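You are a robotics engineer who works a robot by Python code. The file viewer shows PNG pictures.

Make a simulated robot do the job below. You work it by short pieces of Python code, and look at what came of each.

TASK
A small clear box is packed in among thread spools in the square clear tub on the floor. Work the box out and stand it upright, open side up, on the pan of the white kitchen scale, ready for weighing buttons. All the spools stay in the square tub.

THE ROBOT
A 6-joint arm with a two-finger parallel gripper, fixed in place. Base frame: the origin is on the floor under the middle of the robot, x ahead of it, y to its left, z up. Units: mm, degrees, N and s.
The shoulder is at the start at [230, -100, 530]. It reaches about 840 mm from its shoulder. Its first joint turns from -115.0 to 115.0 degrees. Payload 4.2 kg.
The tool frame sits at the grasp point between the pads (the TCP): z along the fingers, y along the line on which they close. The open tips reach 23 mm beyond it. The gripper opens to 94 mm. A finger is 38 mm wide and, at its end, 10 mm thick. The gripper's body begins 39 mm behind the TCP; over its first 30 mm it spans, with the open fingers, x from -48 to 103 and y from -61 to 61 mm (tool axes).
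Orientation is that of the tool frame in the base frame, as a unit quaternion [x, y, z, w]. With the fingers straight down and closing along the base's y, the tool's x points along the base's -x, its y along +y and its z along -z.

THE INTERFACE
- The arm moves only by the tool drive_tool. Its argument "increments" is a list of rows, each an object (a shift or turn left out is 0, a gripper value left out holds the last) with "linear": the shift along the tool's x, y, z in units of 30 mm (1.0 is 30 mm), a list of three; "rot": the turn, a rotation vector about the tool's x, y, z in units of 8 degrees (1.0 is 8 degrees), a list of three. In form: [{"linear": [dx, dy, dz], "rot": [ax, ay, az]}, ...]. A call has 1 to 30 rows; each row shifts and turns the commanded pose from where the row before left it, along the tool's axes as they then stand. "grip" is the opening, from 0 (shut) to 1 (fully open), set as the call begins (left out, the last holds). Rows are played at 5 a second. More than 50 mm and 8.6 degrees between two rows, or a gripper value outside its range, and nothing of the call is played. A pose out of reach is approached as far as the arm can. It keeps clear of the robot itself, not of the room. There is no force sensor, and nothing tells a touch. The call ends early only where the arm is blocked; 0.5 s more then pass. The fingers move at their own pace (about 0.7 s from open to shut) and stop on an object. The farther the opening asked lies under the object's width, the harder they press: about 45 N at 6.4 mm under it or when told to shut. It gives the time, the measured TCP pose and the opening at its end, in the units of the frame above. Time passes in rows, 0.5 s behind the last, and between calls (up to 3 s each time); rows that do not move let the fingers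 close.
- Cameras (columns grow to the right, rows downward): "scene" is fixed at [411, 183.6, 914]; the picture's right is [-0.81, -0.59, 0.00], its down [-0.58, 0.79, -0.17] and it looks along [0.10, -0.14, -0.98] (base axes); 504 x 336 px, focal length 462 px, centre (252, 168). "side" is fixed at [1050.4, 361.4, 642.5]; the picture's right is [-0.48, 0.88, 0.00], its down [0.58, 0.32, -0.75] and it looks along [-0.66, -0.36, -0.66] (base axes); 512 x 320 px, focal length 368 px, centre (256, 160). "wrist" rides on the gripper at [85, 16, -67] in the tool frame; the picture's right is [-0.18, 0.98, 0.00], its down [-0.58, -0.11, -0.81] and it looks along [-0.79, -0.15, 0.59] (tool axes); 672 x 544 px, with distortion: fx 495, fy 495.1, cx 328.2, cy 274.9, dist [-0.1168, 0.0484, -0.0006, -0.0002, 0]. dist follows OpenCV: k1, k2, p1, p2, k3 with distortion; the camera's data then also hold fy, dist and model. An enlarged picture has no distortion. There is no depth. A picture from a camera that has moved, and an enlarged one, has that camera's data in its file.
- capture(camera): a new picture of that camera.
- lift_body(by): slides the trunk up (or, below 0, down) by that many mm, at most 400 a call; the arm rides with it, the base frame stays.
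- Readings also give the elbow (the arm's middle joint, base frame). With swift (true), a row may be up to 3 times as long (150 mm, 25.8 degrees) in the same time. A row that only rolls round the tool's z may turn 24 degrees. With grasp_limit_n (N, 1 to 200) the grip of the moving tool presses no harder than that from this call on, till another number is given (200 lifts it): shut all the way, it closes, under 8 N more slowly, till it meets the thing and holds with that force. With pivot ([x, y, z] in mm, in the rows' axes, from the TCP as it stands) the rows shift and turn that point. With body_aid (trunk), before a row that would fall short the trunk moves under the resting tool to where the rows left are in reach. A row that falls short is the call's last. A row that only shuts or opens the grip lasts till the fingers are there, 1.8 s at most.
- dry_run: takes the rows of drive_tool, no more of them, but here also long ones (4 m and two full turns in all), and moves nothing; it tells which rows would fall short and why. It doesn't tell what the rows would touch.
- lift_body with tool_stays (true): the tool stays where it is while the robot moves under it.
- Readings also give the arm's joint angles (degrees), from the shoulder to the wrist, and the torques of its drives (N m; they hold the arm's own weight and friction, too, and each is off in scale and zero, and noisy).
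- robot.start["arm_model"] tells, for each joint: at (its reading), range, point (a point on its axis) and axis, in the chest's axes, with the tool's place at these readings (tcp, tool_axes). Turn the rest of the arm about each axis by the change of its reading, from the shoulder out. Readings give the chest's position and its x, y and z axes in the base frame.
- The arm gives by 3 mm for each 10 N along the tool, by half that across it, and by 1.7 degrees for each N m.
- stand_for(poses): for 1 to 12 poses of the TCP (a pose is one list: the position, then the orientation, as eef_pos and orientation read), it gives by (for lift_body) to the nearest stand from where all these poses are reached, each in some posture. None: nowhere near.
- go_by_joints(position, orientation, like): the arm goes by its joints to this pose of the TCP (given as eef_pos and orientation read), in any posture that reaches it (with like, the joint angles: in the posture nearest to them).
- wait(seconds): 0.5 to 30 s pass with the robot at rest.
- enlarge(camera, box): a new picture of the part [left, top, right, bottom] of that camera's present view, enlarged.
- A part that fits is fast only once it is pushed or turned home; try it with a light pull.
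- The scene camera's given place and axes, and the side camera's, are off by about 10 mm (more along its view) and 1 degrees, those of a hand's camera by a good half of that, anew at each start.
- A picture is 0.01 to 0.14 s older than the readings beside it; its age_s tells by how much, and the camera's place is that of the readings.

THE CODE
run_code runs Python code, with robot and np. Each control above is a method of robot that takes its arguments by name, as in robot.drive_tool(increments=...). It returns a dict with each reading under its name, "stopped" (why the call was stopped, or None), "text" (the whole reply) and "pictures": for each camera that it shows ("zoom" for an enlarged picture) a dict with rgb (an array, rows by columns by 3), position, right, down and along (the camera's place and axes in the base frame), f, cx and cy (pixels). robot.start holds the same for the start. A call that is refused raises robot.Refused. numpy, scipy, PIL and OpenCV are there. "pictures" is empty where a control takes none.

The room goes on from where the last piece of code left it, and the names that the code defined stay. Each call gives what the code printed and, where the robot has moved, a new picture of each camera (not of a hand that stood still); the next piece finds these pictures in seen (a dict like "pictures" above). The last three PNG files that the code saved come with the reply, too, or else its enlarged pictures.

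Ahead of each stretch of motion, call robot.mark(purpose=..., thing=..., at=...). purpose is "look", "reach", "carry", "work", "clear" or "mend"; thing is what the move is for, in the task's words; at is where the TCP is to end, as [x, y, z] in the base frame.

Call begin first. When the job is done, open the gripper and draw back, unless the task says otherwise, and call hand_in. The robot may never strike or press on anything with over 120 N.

Request:
begin()

```text
The code runs in /workdir/runs/start0.
t: 0.0
eef_pos: [600.8, -37.4, 323.3]
orientation: [0.0, 1.0, 0.0, 0.001]
gripper_width: 93.7
joint angles: [-9.5, 38.2, 0.0, 123.5, 0.0, 18.4, 9.5]
joint torques: [1.72, -23.1, -1.24, -2.24, -0.11, 0.03, -0.09]
elbow: [473.5, -59.6, 782.2]
trunk travel left (down, up): [-125.0, 865.0]
chest position: [228.8, 0.1, 530.1]
chest axes: [[1.0, 0.0, 0.001], [0.0, 1.0, 0.0002], [-0.001, -0.0002, 1.0]]
at 0 s; pictures: scene, wrist, side
```

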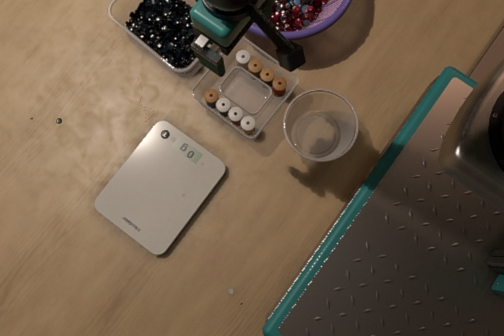

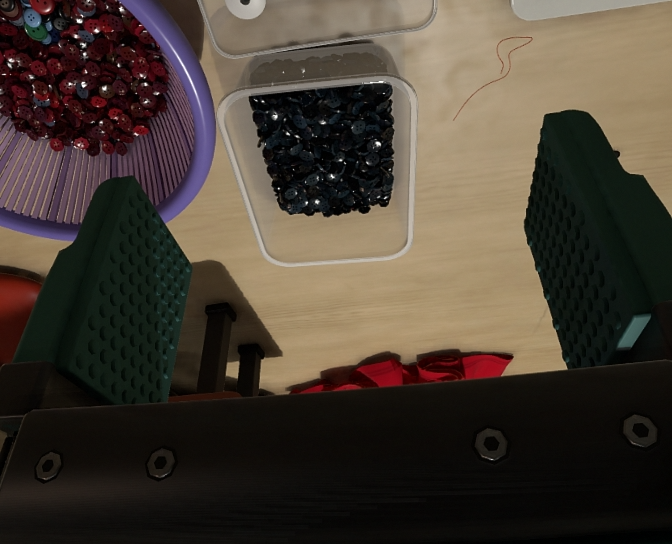

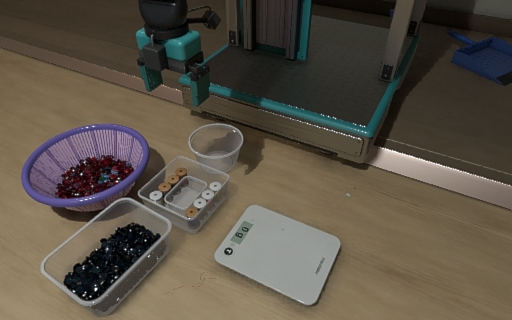

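```python
print({k:v for k,v in robot.start.items() if k not in('pictures',)})
for c,p in robot.start['pictures'].items():
    print(c,{k:v for k,v in p.items() if k!='rgb'})
z1=robot.enlarge(camera='scene',box=[185,35,311,145])
z2=robot.enlarge(camera='side',box=[130,145,240,240])
z3=robot.enlarge(camera='scene',box=[85,110,240,265])
for z in (z1,z2,z3):
    print({k:(v if k!='rgb' else v.shape) for k,v in z['pictures']['zoom'].items()})
```

```text
{'stopped': None, 'text': 't: 0.0\neef_pos: [600.8, -37.4, 323.3]\norientation: [0.0, 1.0, 0.0, 0.001]\ngripper_width: 93.7\njoint angles: [-9.5, 38.2, 0.0, 123.5, 0.0, 18.4, 9.5]\njoint torques: [1.72, -23.1, -1.24, -2.24, -0.11, 0.03, -0.09]\nelbow: [473.5, -59.6, 782.2]\ntrunk travel left (down, up): [-125.0, 865.0]\nchest position: [228.8, 0.1, 530.1]\nchest axes: [[1.0, 0.0, 0.001], [0.0, 1.0, 0.0002], [-0.001, -0.0002, 1.0]]', 't': 0.0, 'eef_pos': [600.8, -37.4, 323.3], 'orientation': [0.0, 1.0, 0.0, 0.001], 'gripper_width': 93.7, 'joint angles': [-9.5, 38.2, 0.0, 123.5, 0.0, 18.4, 9.5], 'joint torques': [1.72, -23.1, -1.24, -2.24, -0.11, 0.03, -0.09], 'elbow': [473.5, -59.6, 782.2], 'trunk travel left (down, up)': [-125.0, 865.0], 'chest position': [228.8, 0.1, 530.1], 'chest axes': [[1.0, 0.0, 0.001], [0.0, 1.0, 0.0002], [-0.001, -0.0002, 1.0]], 'arm_model': {'at': [-9.45, 38.15, 0.0, 123.48, 0.0, 18.37, 9.46], 'range': [[-112.0, 112.0], [-18.0, 155.0], [0.0, 0.0], [2.0, 147.0], [-84.0, 84.0], [-115.0, 115.0], [-172.0, 172.0]], 'point': [[0.4, -99.9, -100.4], [0.5, -99.9, -0.4], [64.6, -89.3, 82.0], [242.3, -59.7, 251.8], [349.0, -41.9, 41.0], [372.6, -38.0, -31.2], [372.5, -38.0, -101.2]], 'axis': [[-0.001, -0.0002, -1.0], [-0.1642, 0.9864, 0.0], [0.0, 0.0, 0.0], [-0.1642, 0.9864, 0.0], [-0.9365, -0.1559, -0.3141],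 [-0.1642, 0.9864, 0.0001], [-0.0011, -0.0001, -1.0]], 'slides': [False, False, False, False, False, False, False], 'tcp': [372.4, -38.0, -208.2], 'tool_axes': [[-1.0, 0.0001, 0.0011], [0.0001, 1.0, -0.0001], [-0.0011, -0.0001, -1.0]]}}
scene {'position': array([411. , 183.6, 914. ]), 'right': array([-0.8054, -0.5928,  0.    ]), 'down': array([-0.5836,  0.793 , -0.175 ]), 'along': array([ 0.1037, -0.1409, -0.9846]), 'f': 461.6, 'cx': 252.0, 'cy': 168.0, 'age_s': 0.068}
wrist {'position': array([516.1, -21.5, 391. ]), 'right': array([1.851e-01, 9.827e-01, 3.000e-04]), 'down': array([ 0.5807, -0.1096,  0.8067]), 'along': array([ 0.7927, -0.1492, -0.5909]), 'f': 495.0, 'cx': 328.2, 'cy': 274.9, 'fy': 495.1, 'dist': array([-0.1168,  0.0484, -0.0006, -0.0002,  0.    ]), 'model': 'radial', 'age_s': 0.035}
side {'position': array([1050.4,  361.4,  642.5]), 'right': array([-0.4784,  0.8782,  0.    ]), 'down': array([ 0.5815,  0.3168, -0.7493]), 'along': array([-0.658 , -0.3585, -0.6622]), 'f': 367.6, 'cx': 256.0, 'cy': 160.0, 'age_s': 0.099}
{'position': array([411. , 183.6, 914. ]), 'right': array([-0.8054, -0.5928,  0.    ]), 'down': array([-0.5836,  0.793 , -0.175 ]), 'along': array([ 0.1037, -0.1409, -0.9846]), 'f': 1409.9, 'cx': 264.2, 'cy': 406.3, 'age_s': 0.068, 'rgb': (336, 504, 3)}
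{'position': array([1050.4,  361.4,  642.5]), 'right': array([-0.4784,  0.8782,  0.    ]), 'down': array([ 0.5815,  0.3168, -0.7493]), 'along': array([-0.658 , -0.3585, -0.6622]), 'f': 1238.2, 'cx': 495.2, 'cy': 50.5, 'age_s': 0.099, 'rgb': (320, 512, 3)}
{'position': array([411. , 183.6, 914. ]), 'right': array([-0.8054, -0.5928,  0.    ]), 'down': array([-0.5836,  0.793 , -0.175 ]), 'along': array([ 0.1037, -0.1409, -0.9846]), 'f': 1000.6, 'cx': 446.0, 'cy': 125.7, 'age_s': 0.068, 'rgb': (336, 504, 3)}
at 0 s; pictures: 002_zoom.png, 003_zoom.png, 004_zoom.png
```

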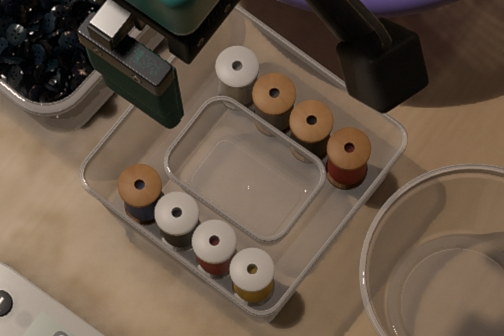

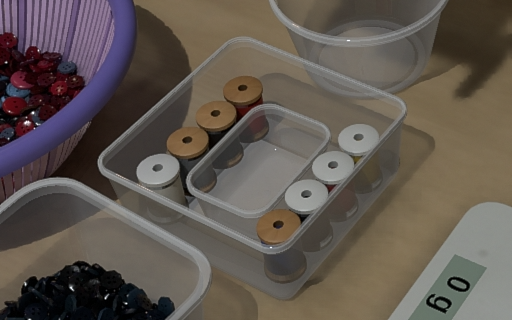

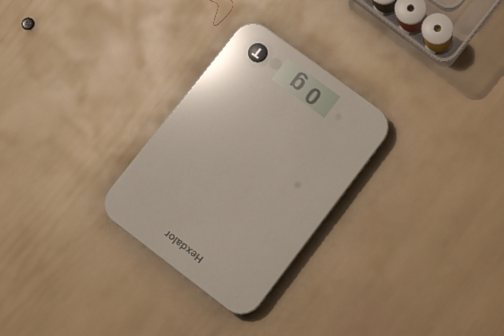

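```python
from PIL import Image, ImageDraw
import cv2
def save(p,name,s=2):
    im=Image.fromarray(p['rgb']); im=im.resize((im.width*s,im.height*s),Image.LANCZOS); im.save(name)
A=robot.enlarge(camera='scene',box=[188,38,304,142])['pictures']['zoom']
B=robot.enlarge(camera='side',box=[135,150,235,238])['pictures']['zoom']
C=robot.enlarge(camera='scene',box=[204,58,288,122])['pictures']['zoom']
save(A,'A.png',3);save(B,'B.png',3);save(C,'C.png',3)
for z in (A,B,C):
    print({k:(v if k!='rgb' else v.shape) for k,v in z.items()})
```

```text
{'position': array([411. , 183.6, 914. ]), 'right': array([-0.8054, -0.5928,  0.    ]), 'down': array([-0.5836,  0.793 , -0.175 ]), 'along': array([ 0.1037, -0.1409, -0.9846]), 'f': 1491.2, 'cx': 271.4, 'cy': 420.0, 'age_s': 0.068, 'rgb': (336, 504, 3)}
{'position': array([1050.4,  361.4,  642.5]), 'right': array([-0.4784,  0.8782,  0.    ]), 'down': array([ 0.5815,  0.3168, -0.7493]), 'along': array([-0.658 , -0.3585, -0.6622]), 'f': 1336.7, 'cx': 514.2, 'cy': 36.4, 'age_s': 0.099, 'rgb': (320, 512, 3)}
{'position': array([411. , 183.6, 914. ]), 'right': array([-0.8054, -0.5928,  0.    ]), 'down': array([-0.5836,  0.793 , -0.175 ]), 'along': array([ 0.1037, -0.1409, -0.9846]), 'f': 2423.3, 'cx': 283.5, 'cy': 577.5, 'age_s': 0.068, 'rgb': (336, 504, 3)}
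at 0 s; pictures: A.png, B.png, C.png
```

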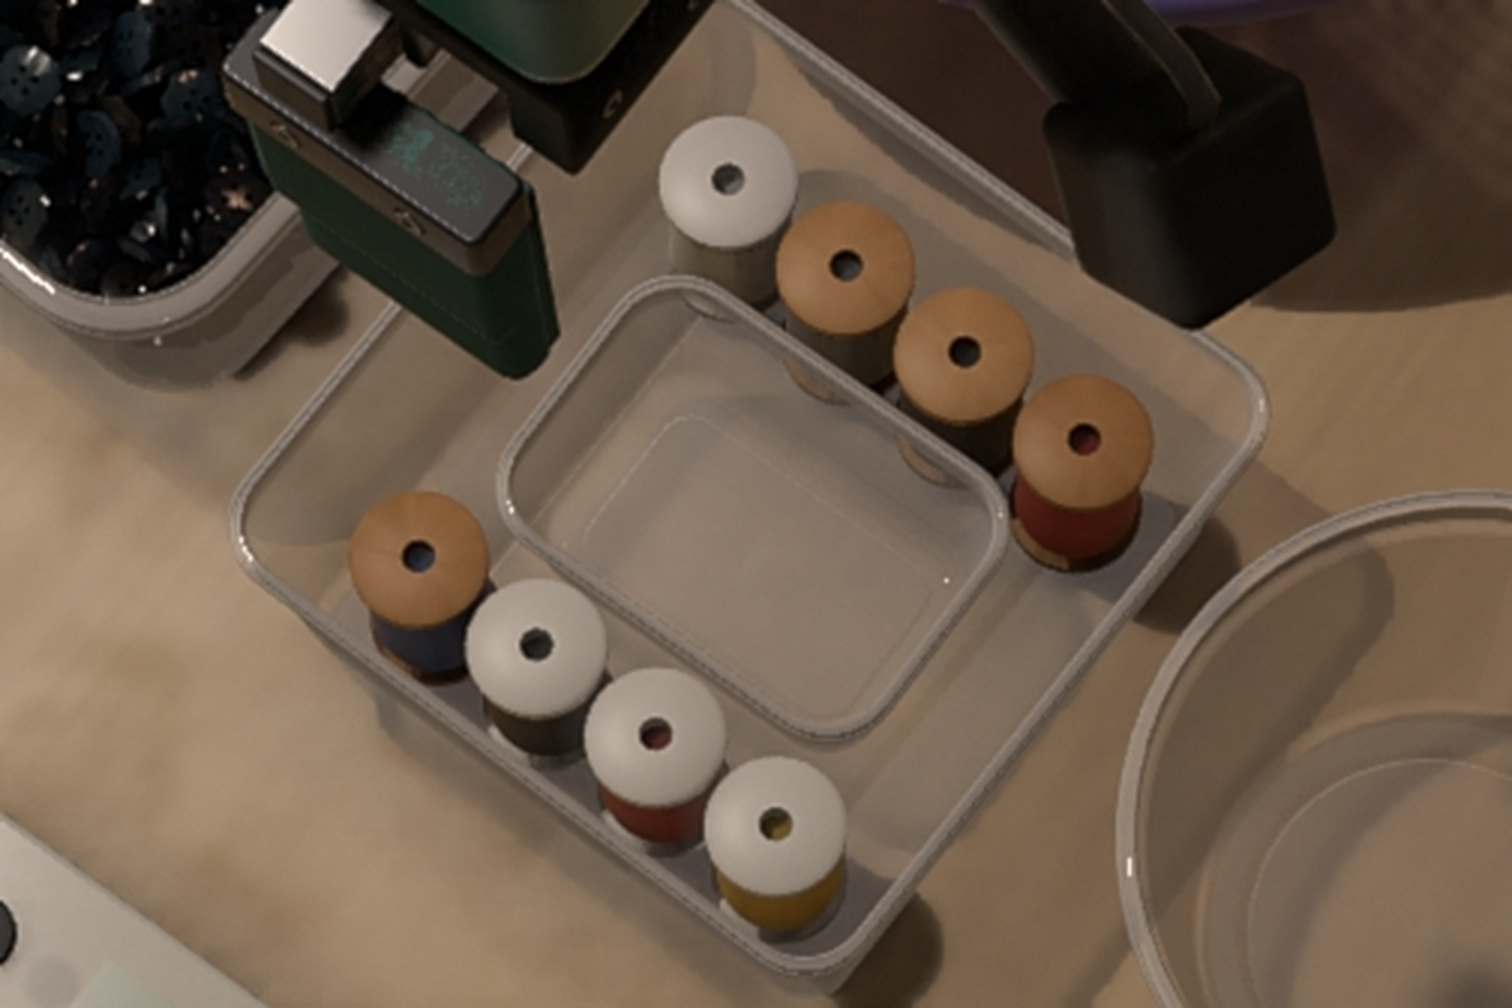

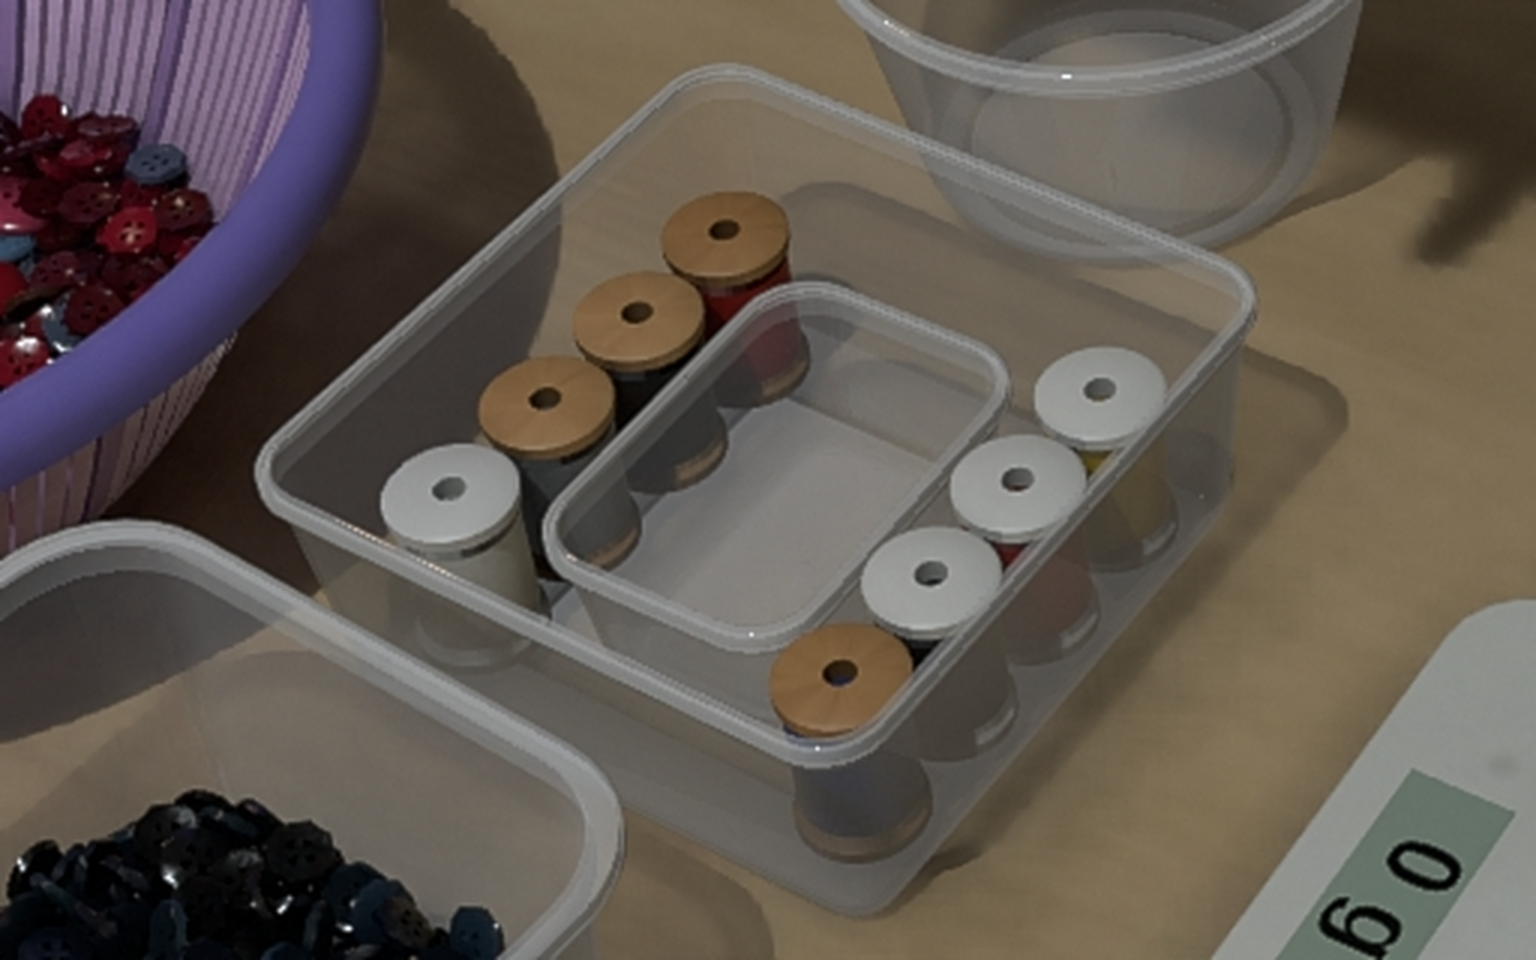

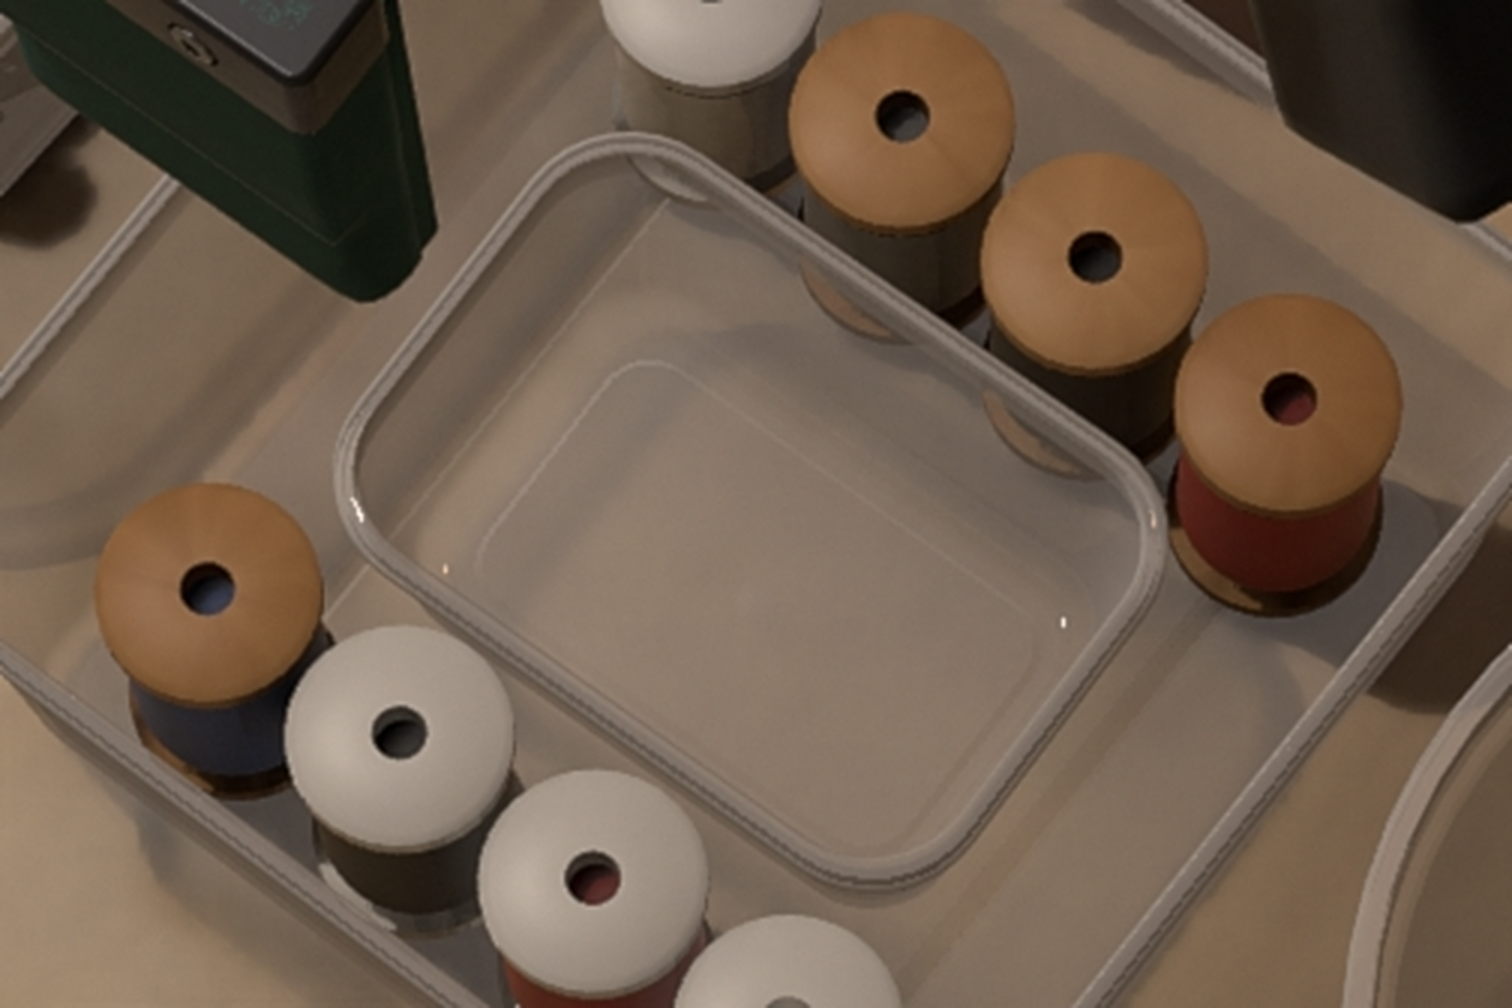

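```python
def ray(p,u,v,s=1):
    u=(u+0.5)/s-0.5; v=(v+0.5)/s-0.5
    if 'dist' in p and p.get('dist') is not None:
        K=np.array([[p['f'],0,p['cx']],[0,p.get('fy',p['f']),p['cy']],[0,0,1]])
        x,y=cv2.undistortPoints(np.array([[[u,v]]],float),K,np.array(p['dist'],float))[0,0]
    else:
        x=(u-p['cx'])/p['f']; y=(v-p['cy'])/p['f']
    d=x*np.array(p['right'])+y*np.array(p['down'])+np.array(p['along'])
    return np.array(p['position'],float),d/np.linalg.norm(d)
def onz(p,u,v,z,s=1):
    o,d=ray(p,u,v,s); return o+d*(z-o[2])/d[2]
def tri(rs):
    M=np.zeros((3,3));b=np.zeros(3)
    for o,d in rs:
        P=np.eye(3)-np.outer(d,d);M+=P;b+=P@o
    X=np.linalg.solve(M,b)
    return X,[np.linalg.norm((np.eye(3)-np.outer(d,d))@(X-o)) for o,d in rs]
def proj(p,X,s=1):
    X=np.atleast_2d(X)-np.array(p['position'])
    c=np.stack([X@p['right'],X@p['down'],X@p['along']],1)
    if 'dist' in p and p.get('dist') is not None:
        K=np.array([[p['f'],0,p['cx']],[0,p.get('fy',p['f']),p['cy']],[0,0,1]])
        uv=cv2.projectPoints(c,np.zeros(3),np.zeros(3),K,np.array(p['dist'],float))[0][:,0]
    else:
        uv=np.stack([p['cx']+p['f']*c[:,0]/c[:,2],p['cy']+p['f']*c[:,1]/c[:,2]],1)
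    return (uv+0.5)*s-0.5
sa=[(728,178),(846,265),(964,352),(1084,439),(418,556),(537,644),(655,734),(776,824)]
sb=[(448,489),(544,398),(636,312),(723,229),(839,672),(931,573),(1017,479),(1099,389)]
np.set_printoptions(precision=1,suppress=True)
for a,b in zip(sa,sb):
    print(*tri([ray(A,*a,3),ray(B,*b,3)]))
print('box corners')
for a,b in zip([(680,283),(1000,515),(828,735),(505,490)],[(551,535),(808,290),(1003,385),(750,640)]):
    print(*tri([ray(A,*a,3),ray(B,*b,3)]))
print('tub corners')
for a,b in zip([(1260,408),(810,965),(238,525)],[(727,72),(1248,297),(820,755)]):
    print(*tri([ray(A,*a,3),ray(B,*b,3)]))
def ortho(p,z,x0,x1,y0,y1,res=5):
    xs=np.arange(x1,x0,-1/res); ys=np.arange(y1,y0,-1/res)
    X,Y=np.meshgrid(xs,ys,indexing='ij')
    uv=proj(p,np.stack([X.ravel(),Y.ravel(),np.full(X.size,z)],1)).astype(np.float32)
    return cv2.remap(p['rgb'],uv[:,0].reshape(X.shape),uv[:,1].reshape(X.shape),cv2.INTER_CUBIC)
```

```text
[ 655.1 -116.6   28.7] [np.float64(1.725546978203824), np.float64(1.7255469782038824)]
[ 624.  -116.3   28. ] [np.float64(1.4284043706958924), np.float64(1.428404370696016)]
[ 593.1 -115.8   27.3] [np.float64(1.2434207124773005), np.float64(1.243420712477219)]
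[ 562.  -115.6   26.6] [np.float64(1.0184349916060895), np.float64(1.0184349916060413)]
[657.5 -12.9  30.3] [np.float64(0.45229578722089125), np.float64(0.4522957872210189)]
[626.5 -12.5  29.5] [np.float64(0.4501282845741002), np.float64(0.45012828457401594)]
[595.8 -11.9  28.9] [np.float64(0.11494790572174171), np.float64(0.11494790572169947)]
[564.7 -11.7  28. ] [np.float64(0.11662292026389497), np.float64(0.11662292026393305)]
box corners
[651.  -94.   22.4] [np.float64(1.7061765655024383), np.float64(1.7061765655023637)]
[566.3 -91.4  23.1] [np.float64(2.6166429494688095), np.float64(2.616642949468916)]
[568.4 -34.8  21.4] [np.float64(0.02965501824013744), np.float64(0.029655018240240333)]
[654.1 -37.6  22.6] [np.float64(0.37896218103721846), np.float64(0.37896218103724433)]
tub corners
[ 533.3 -135.1   44. ] [np.float64(2.4251959005400074), np.float64(2.4251959005401122)]
[539.2  11.1  44.2] [np.float64(0.2673922936498573), np.float64(0.2673922936498055)]
[686.5   6.8  46.8] [np.float64(0.03137344830377055), np.float64(0.03137344830368682)]
at 0 s; pictures: none, as the robot has not moved
```

```python
S0=robot.start['pictures']
save(S0['scene'],'s0.png',3);save(S0['side'],'s1.png',3);save(S0['wrist'],'s2.png',2)
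```

```text
at 0 s; pictures: s0.png, s1.png, s2.png
```

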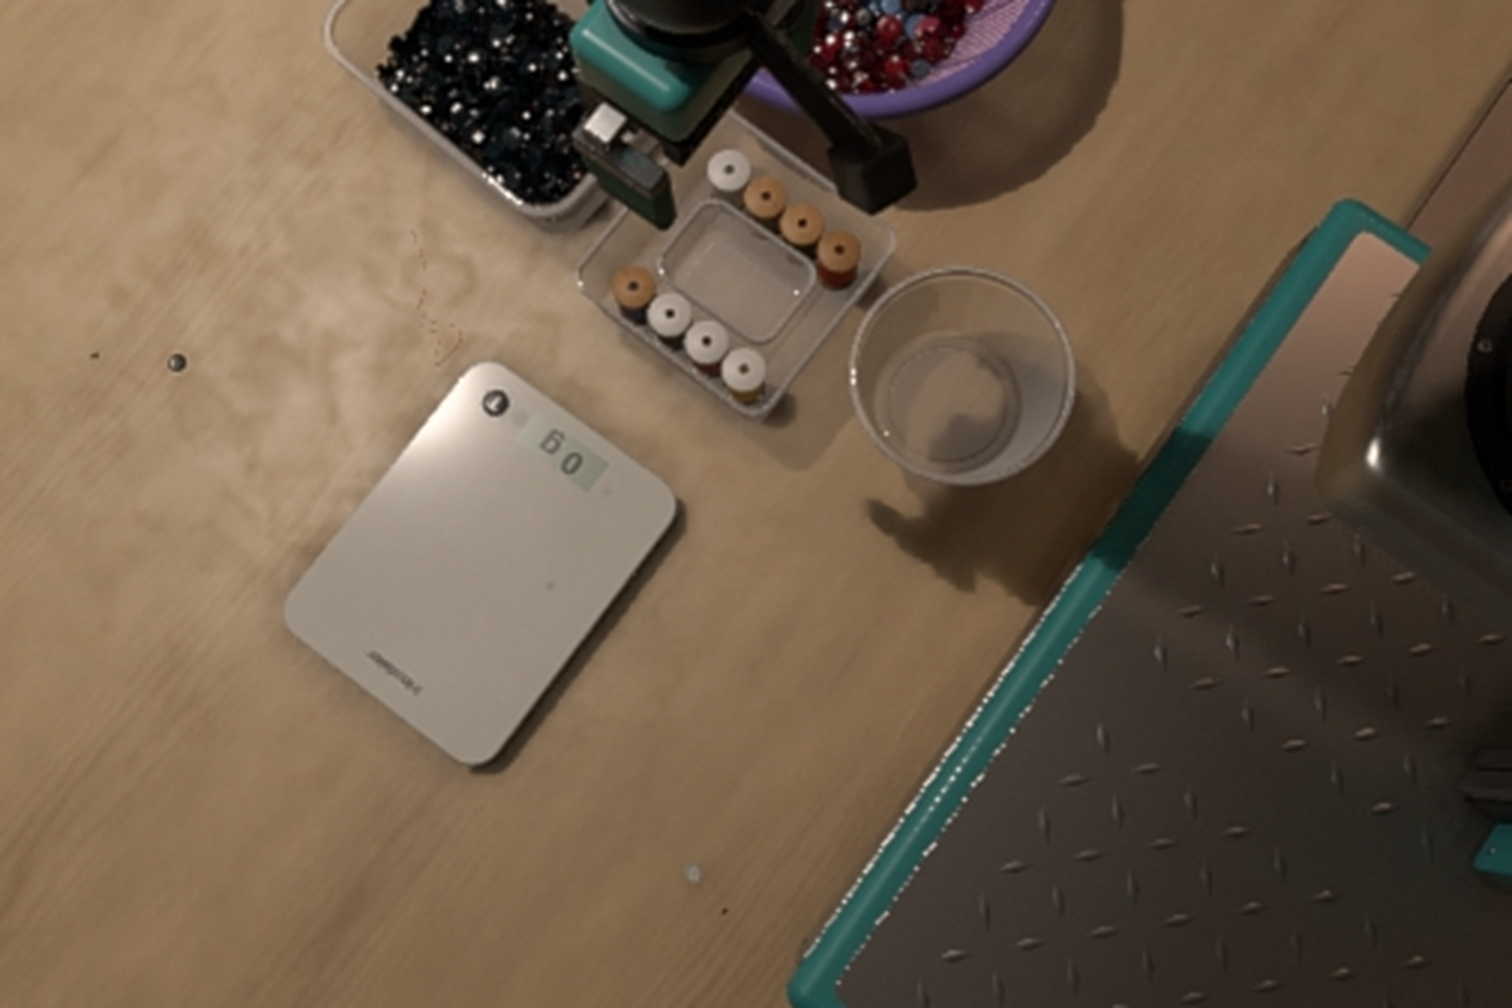

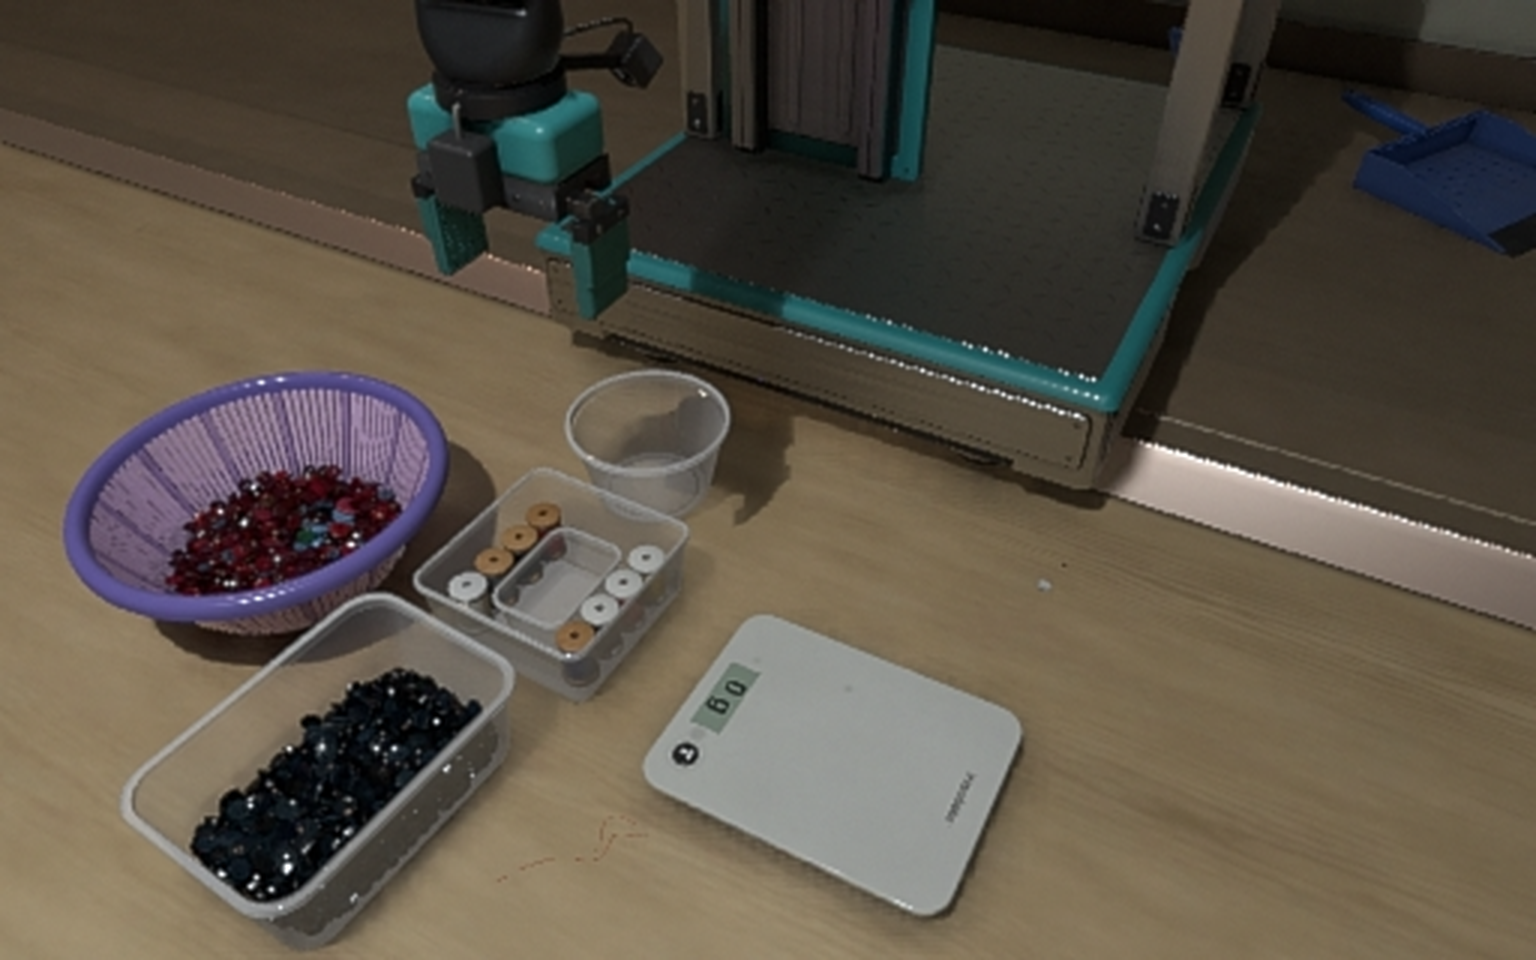

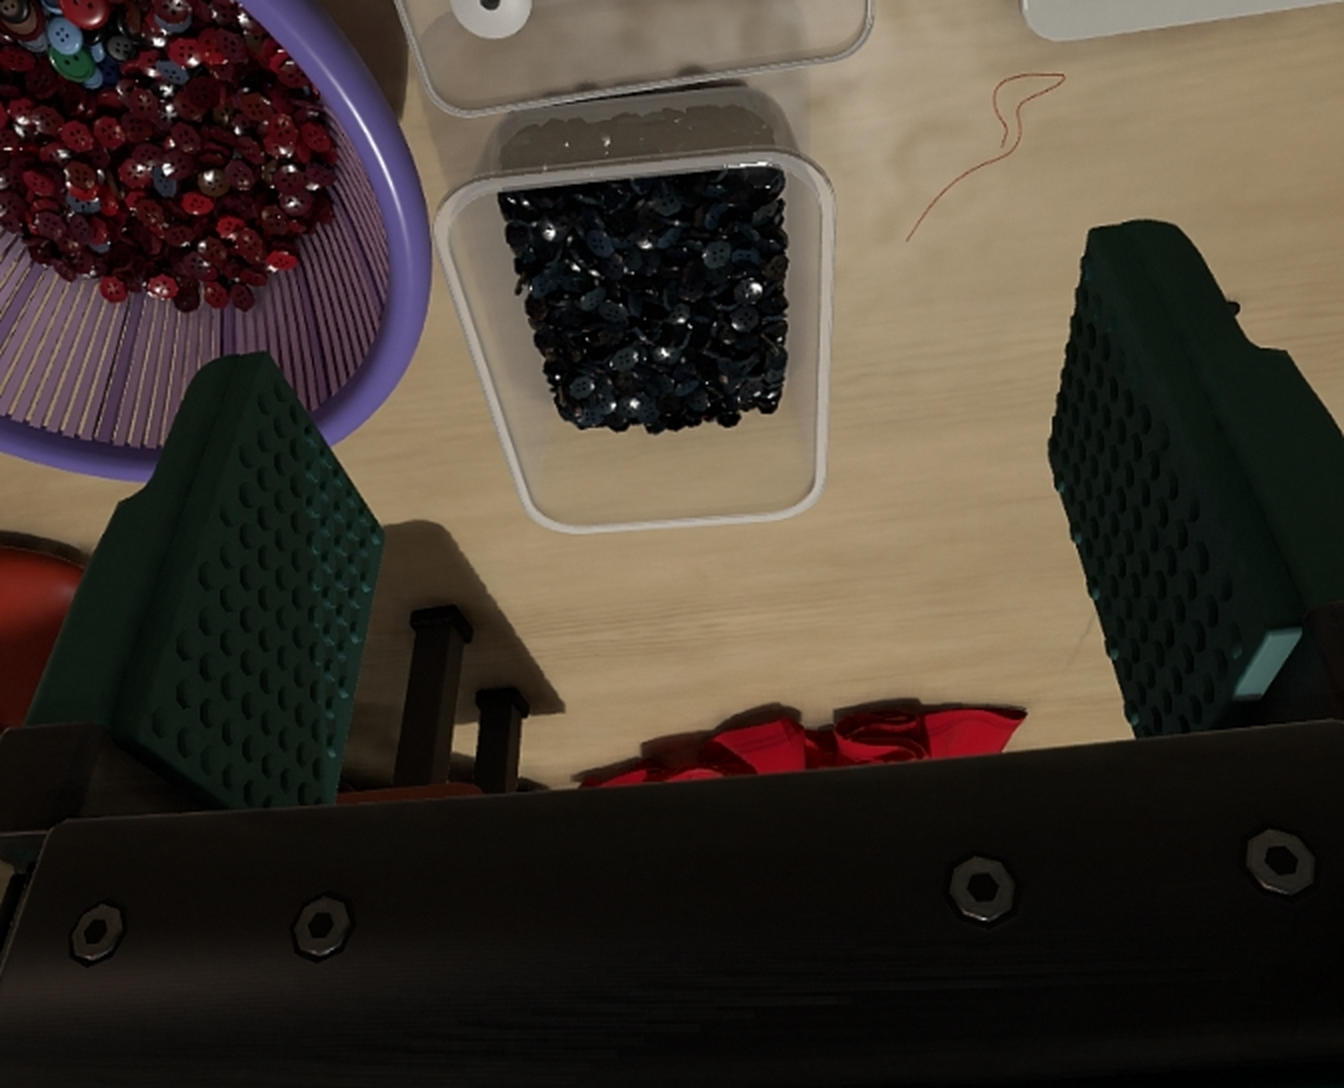

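```python
def Z(cam,box): return robot.enlarge(camera=cam,box=box)['pictures']['zoom']
D1=Z('scene',[125,70,251,175]); D2=Z('side',[155,195,305,305]); D3=Z('wrist',[210,0,560,140])
save(D1,'D1.png',3);save(D2,'D2.png',3);save(D3,'D3.png',2)
print({k:(v if k!='rgb' else v.shape) for k,v in D3.items()})
```

```text
{'position': array([516.1, -21.5, 391. ]), 'right': array([0.2, 1. , 0. ]), 'down': array([ 0.6, -0.1,  0.8]), 'along': array([ 0.8, -0.1, -0.6]), 'f': 906.2, 'cx': 224.6, 'cy': 550.7, 'age_s': 0.035, 'rgb': (544, 672, 3)}
at 0 s; pictures: D1.png, D2.png, D3.png
```

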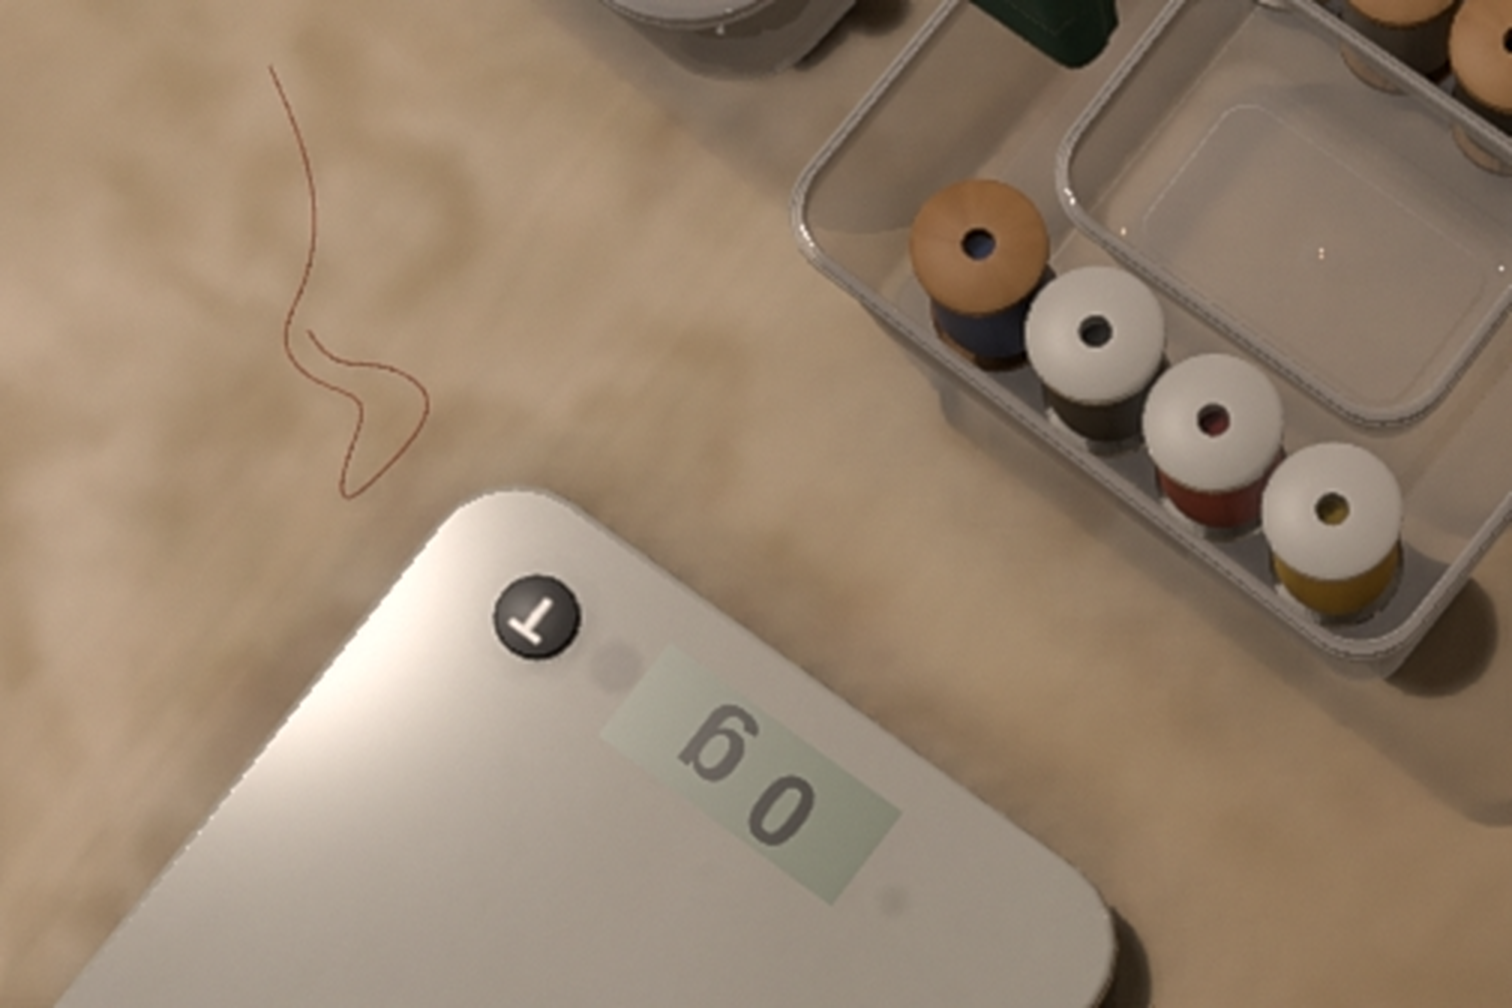

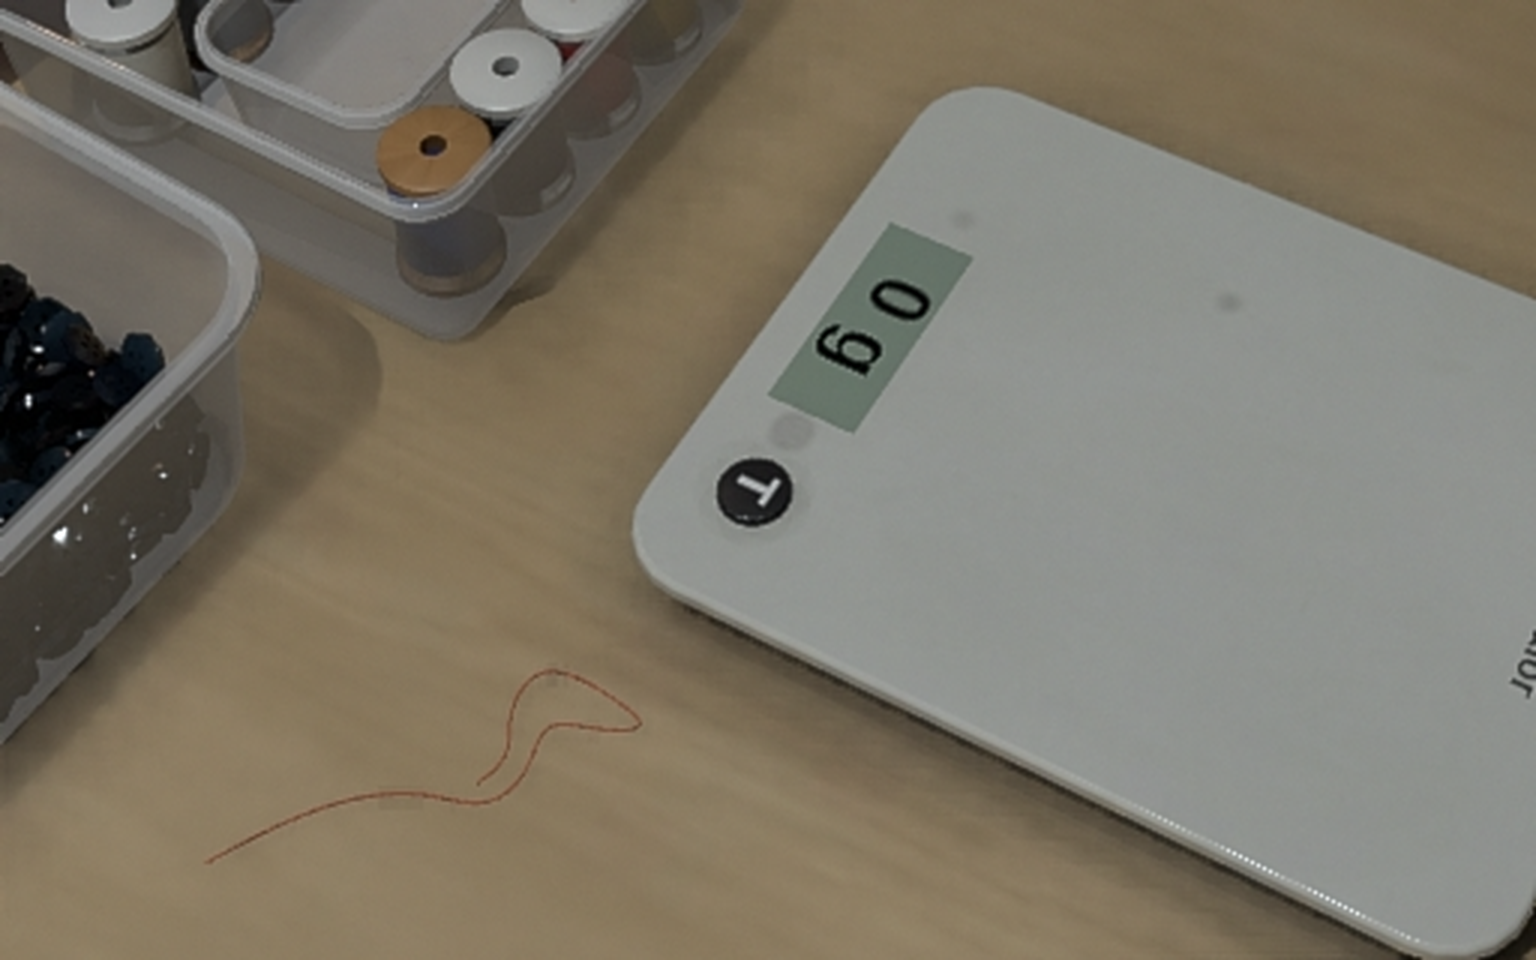

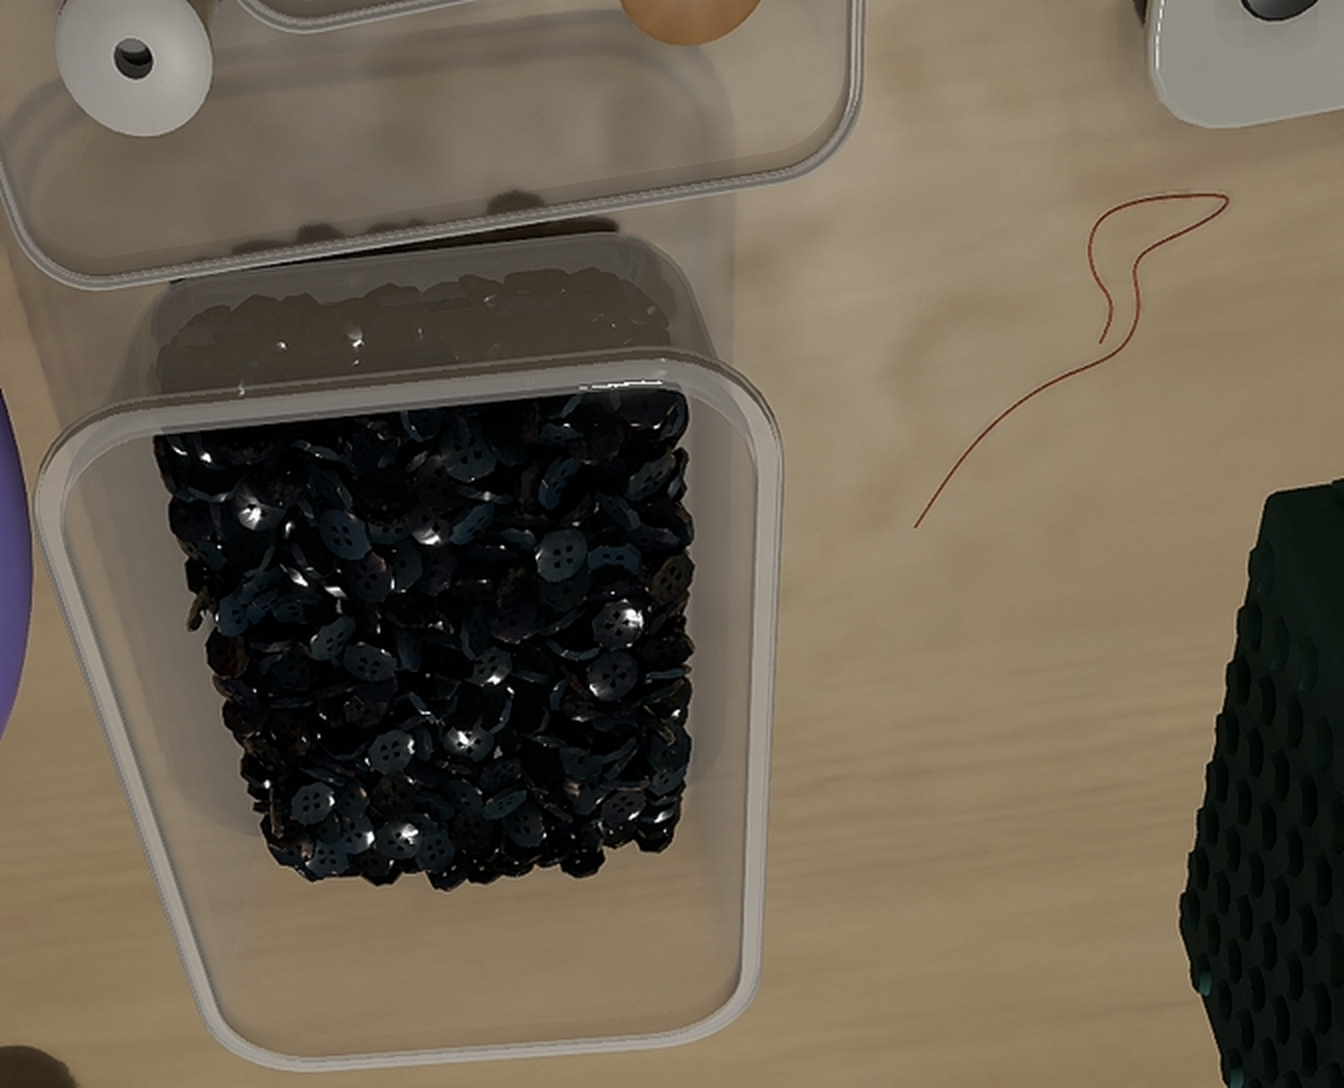

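```python
E1=Z('side',[125,20,235,115]); E2=Z('scene',[200,270,284,326]); E3=Z('side',[310,170,395,223])
save(E1,'E1.png',3);save(E2,'E2.png',2);save(E3,'E3.png',2)
```

```text
at 0 s; pictures: E1.png, E2.png, E3.png
```

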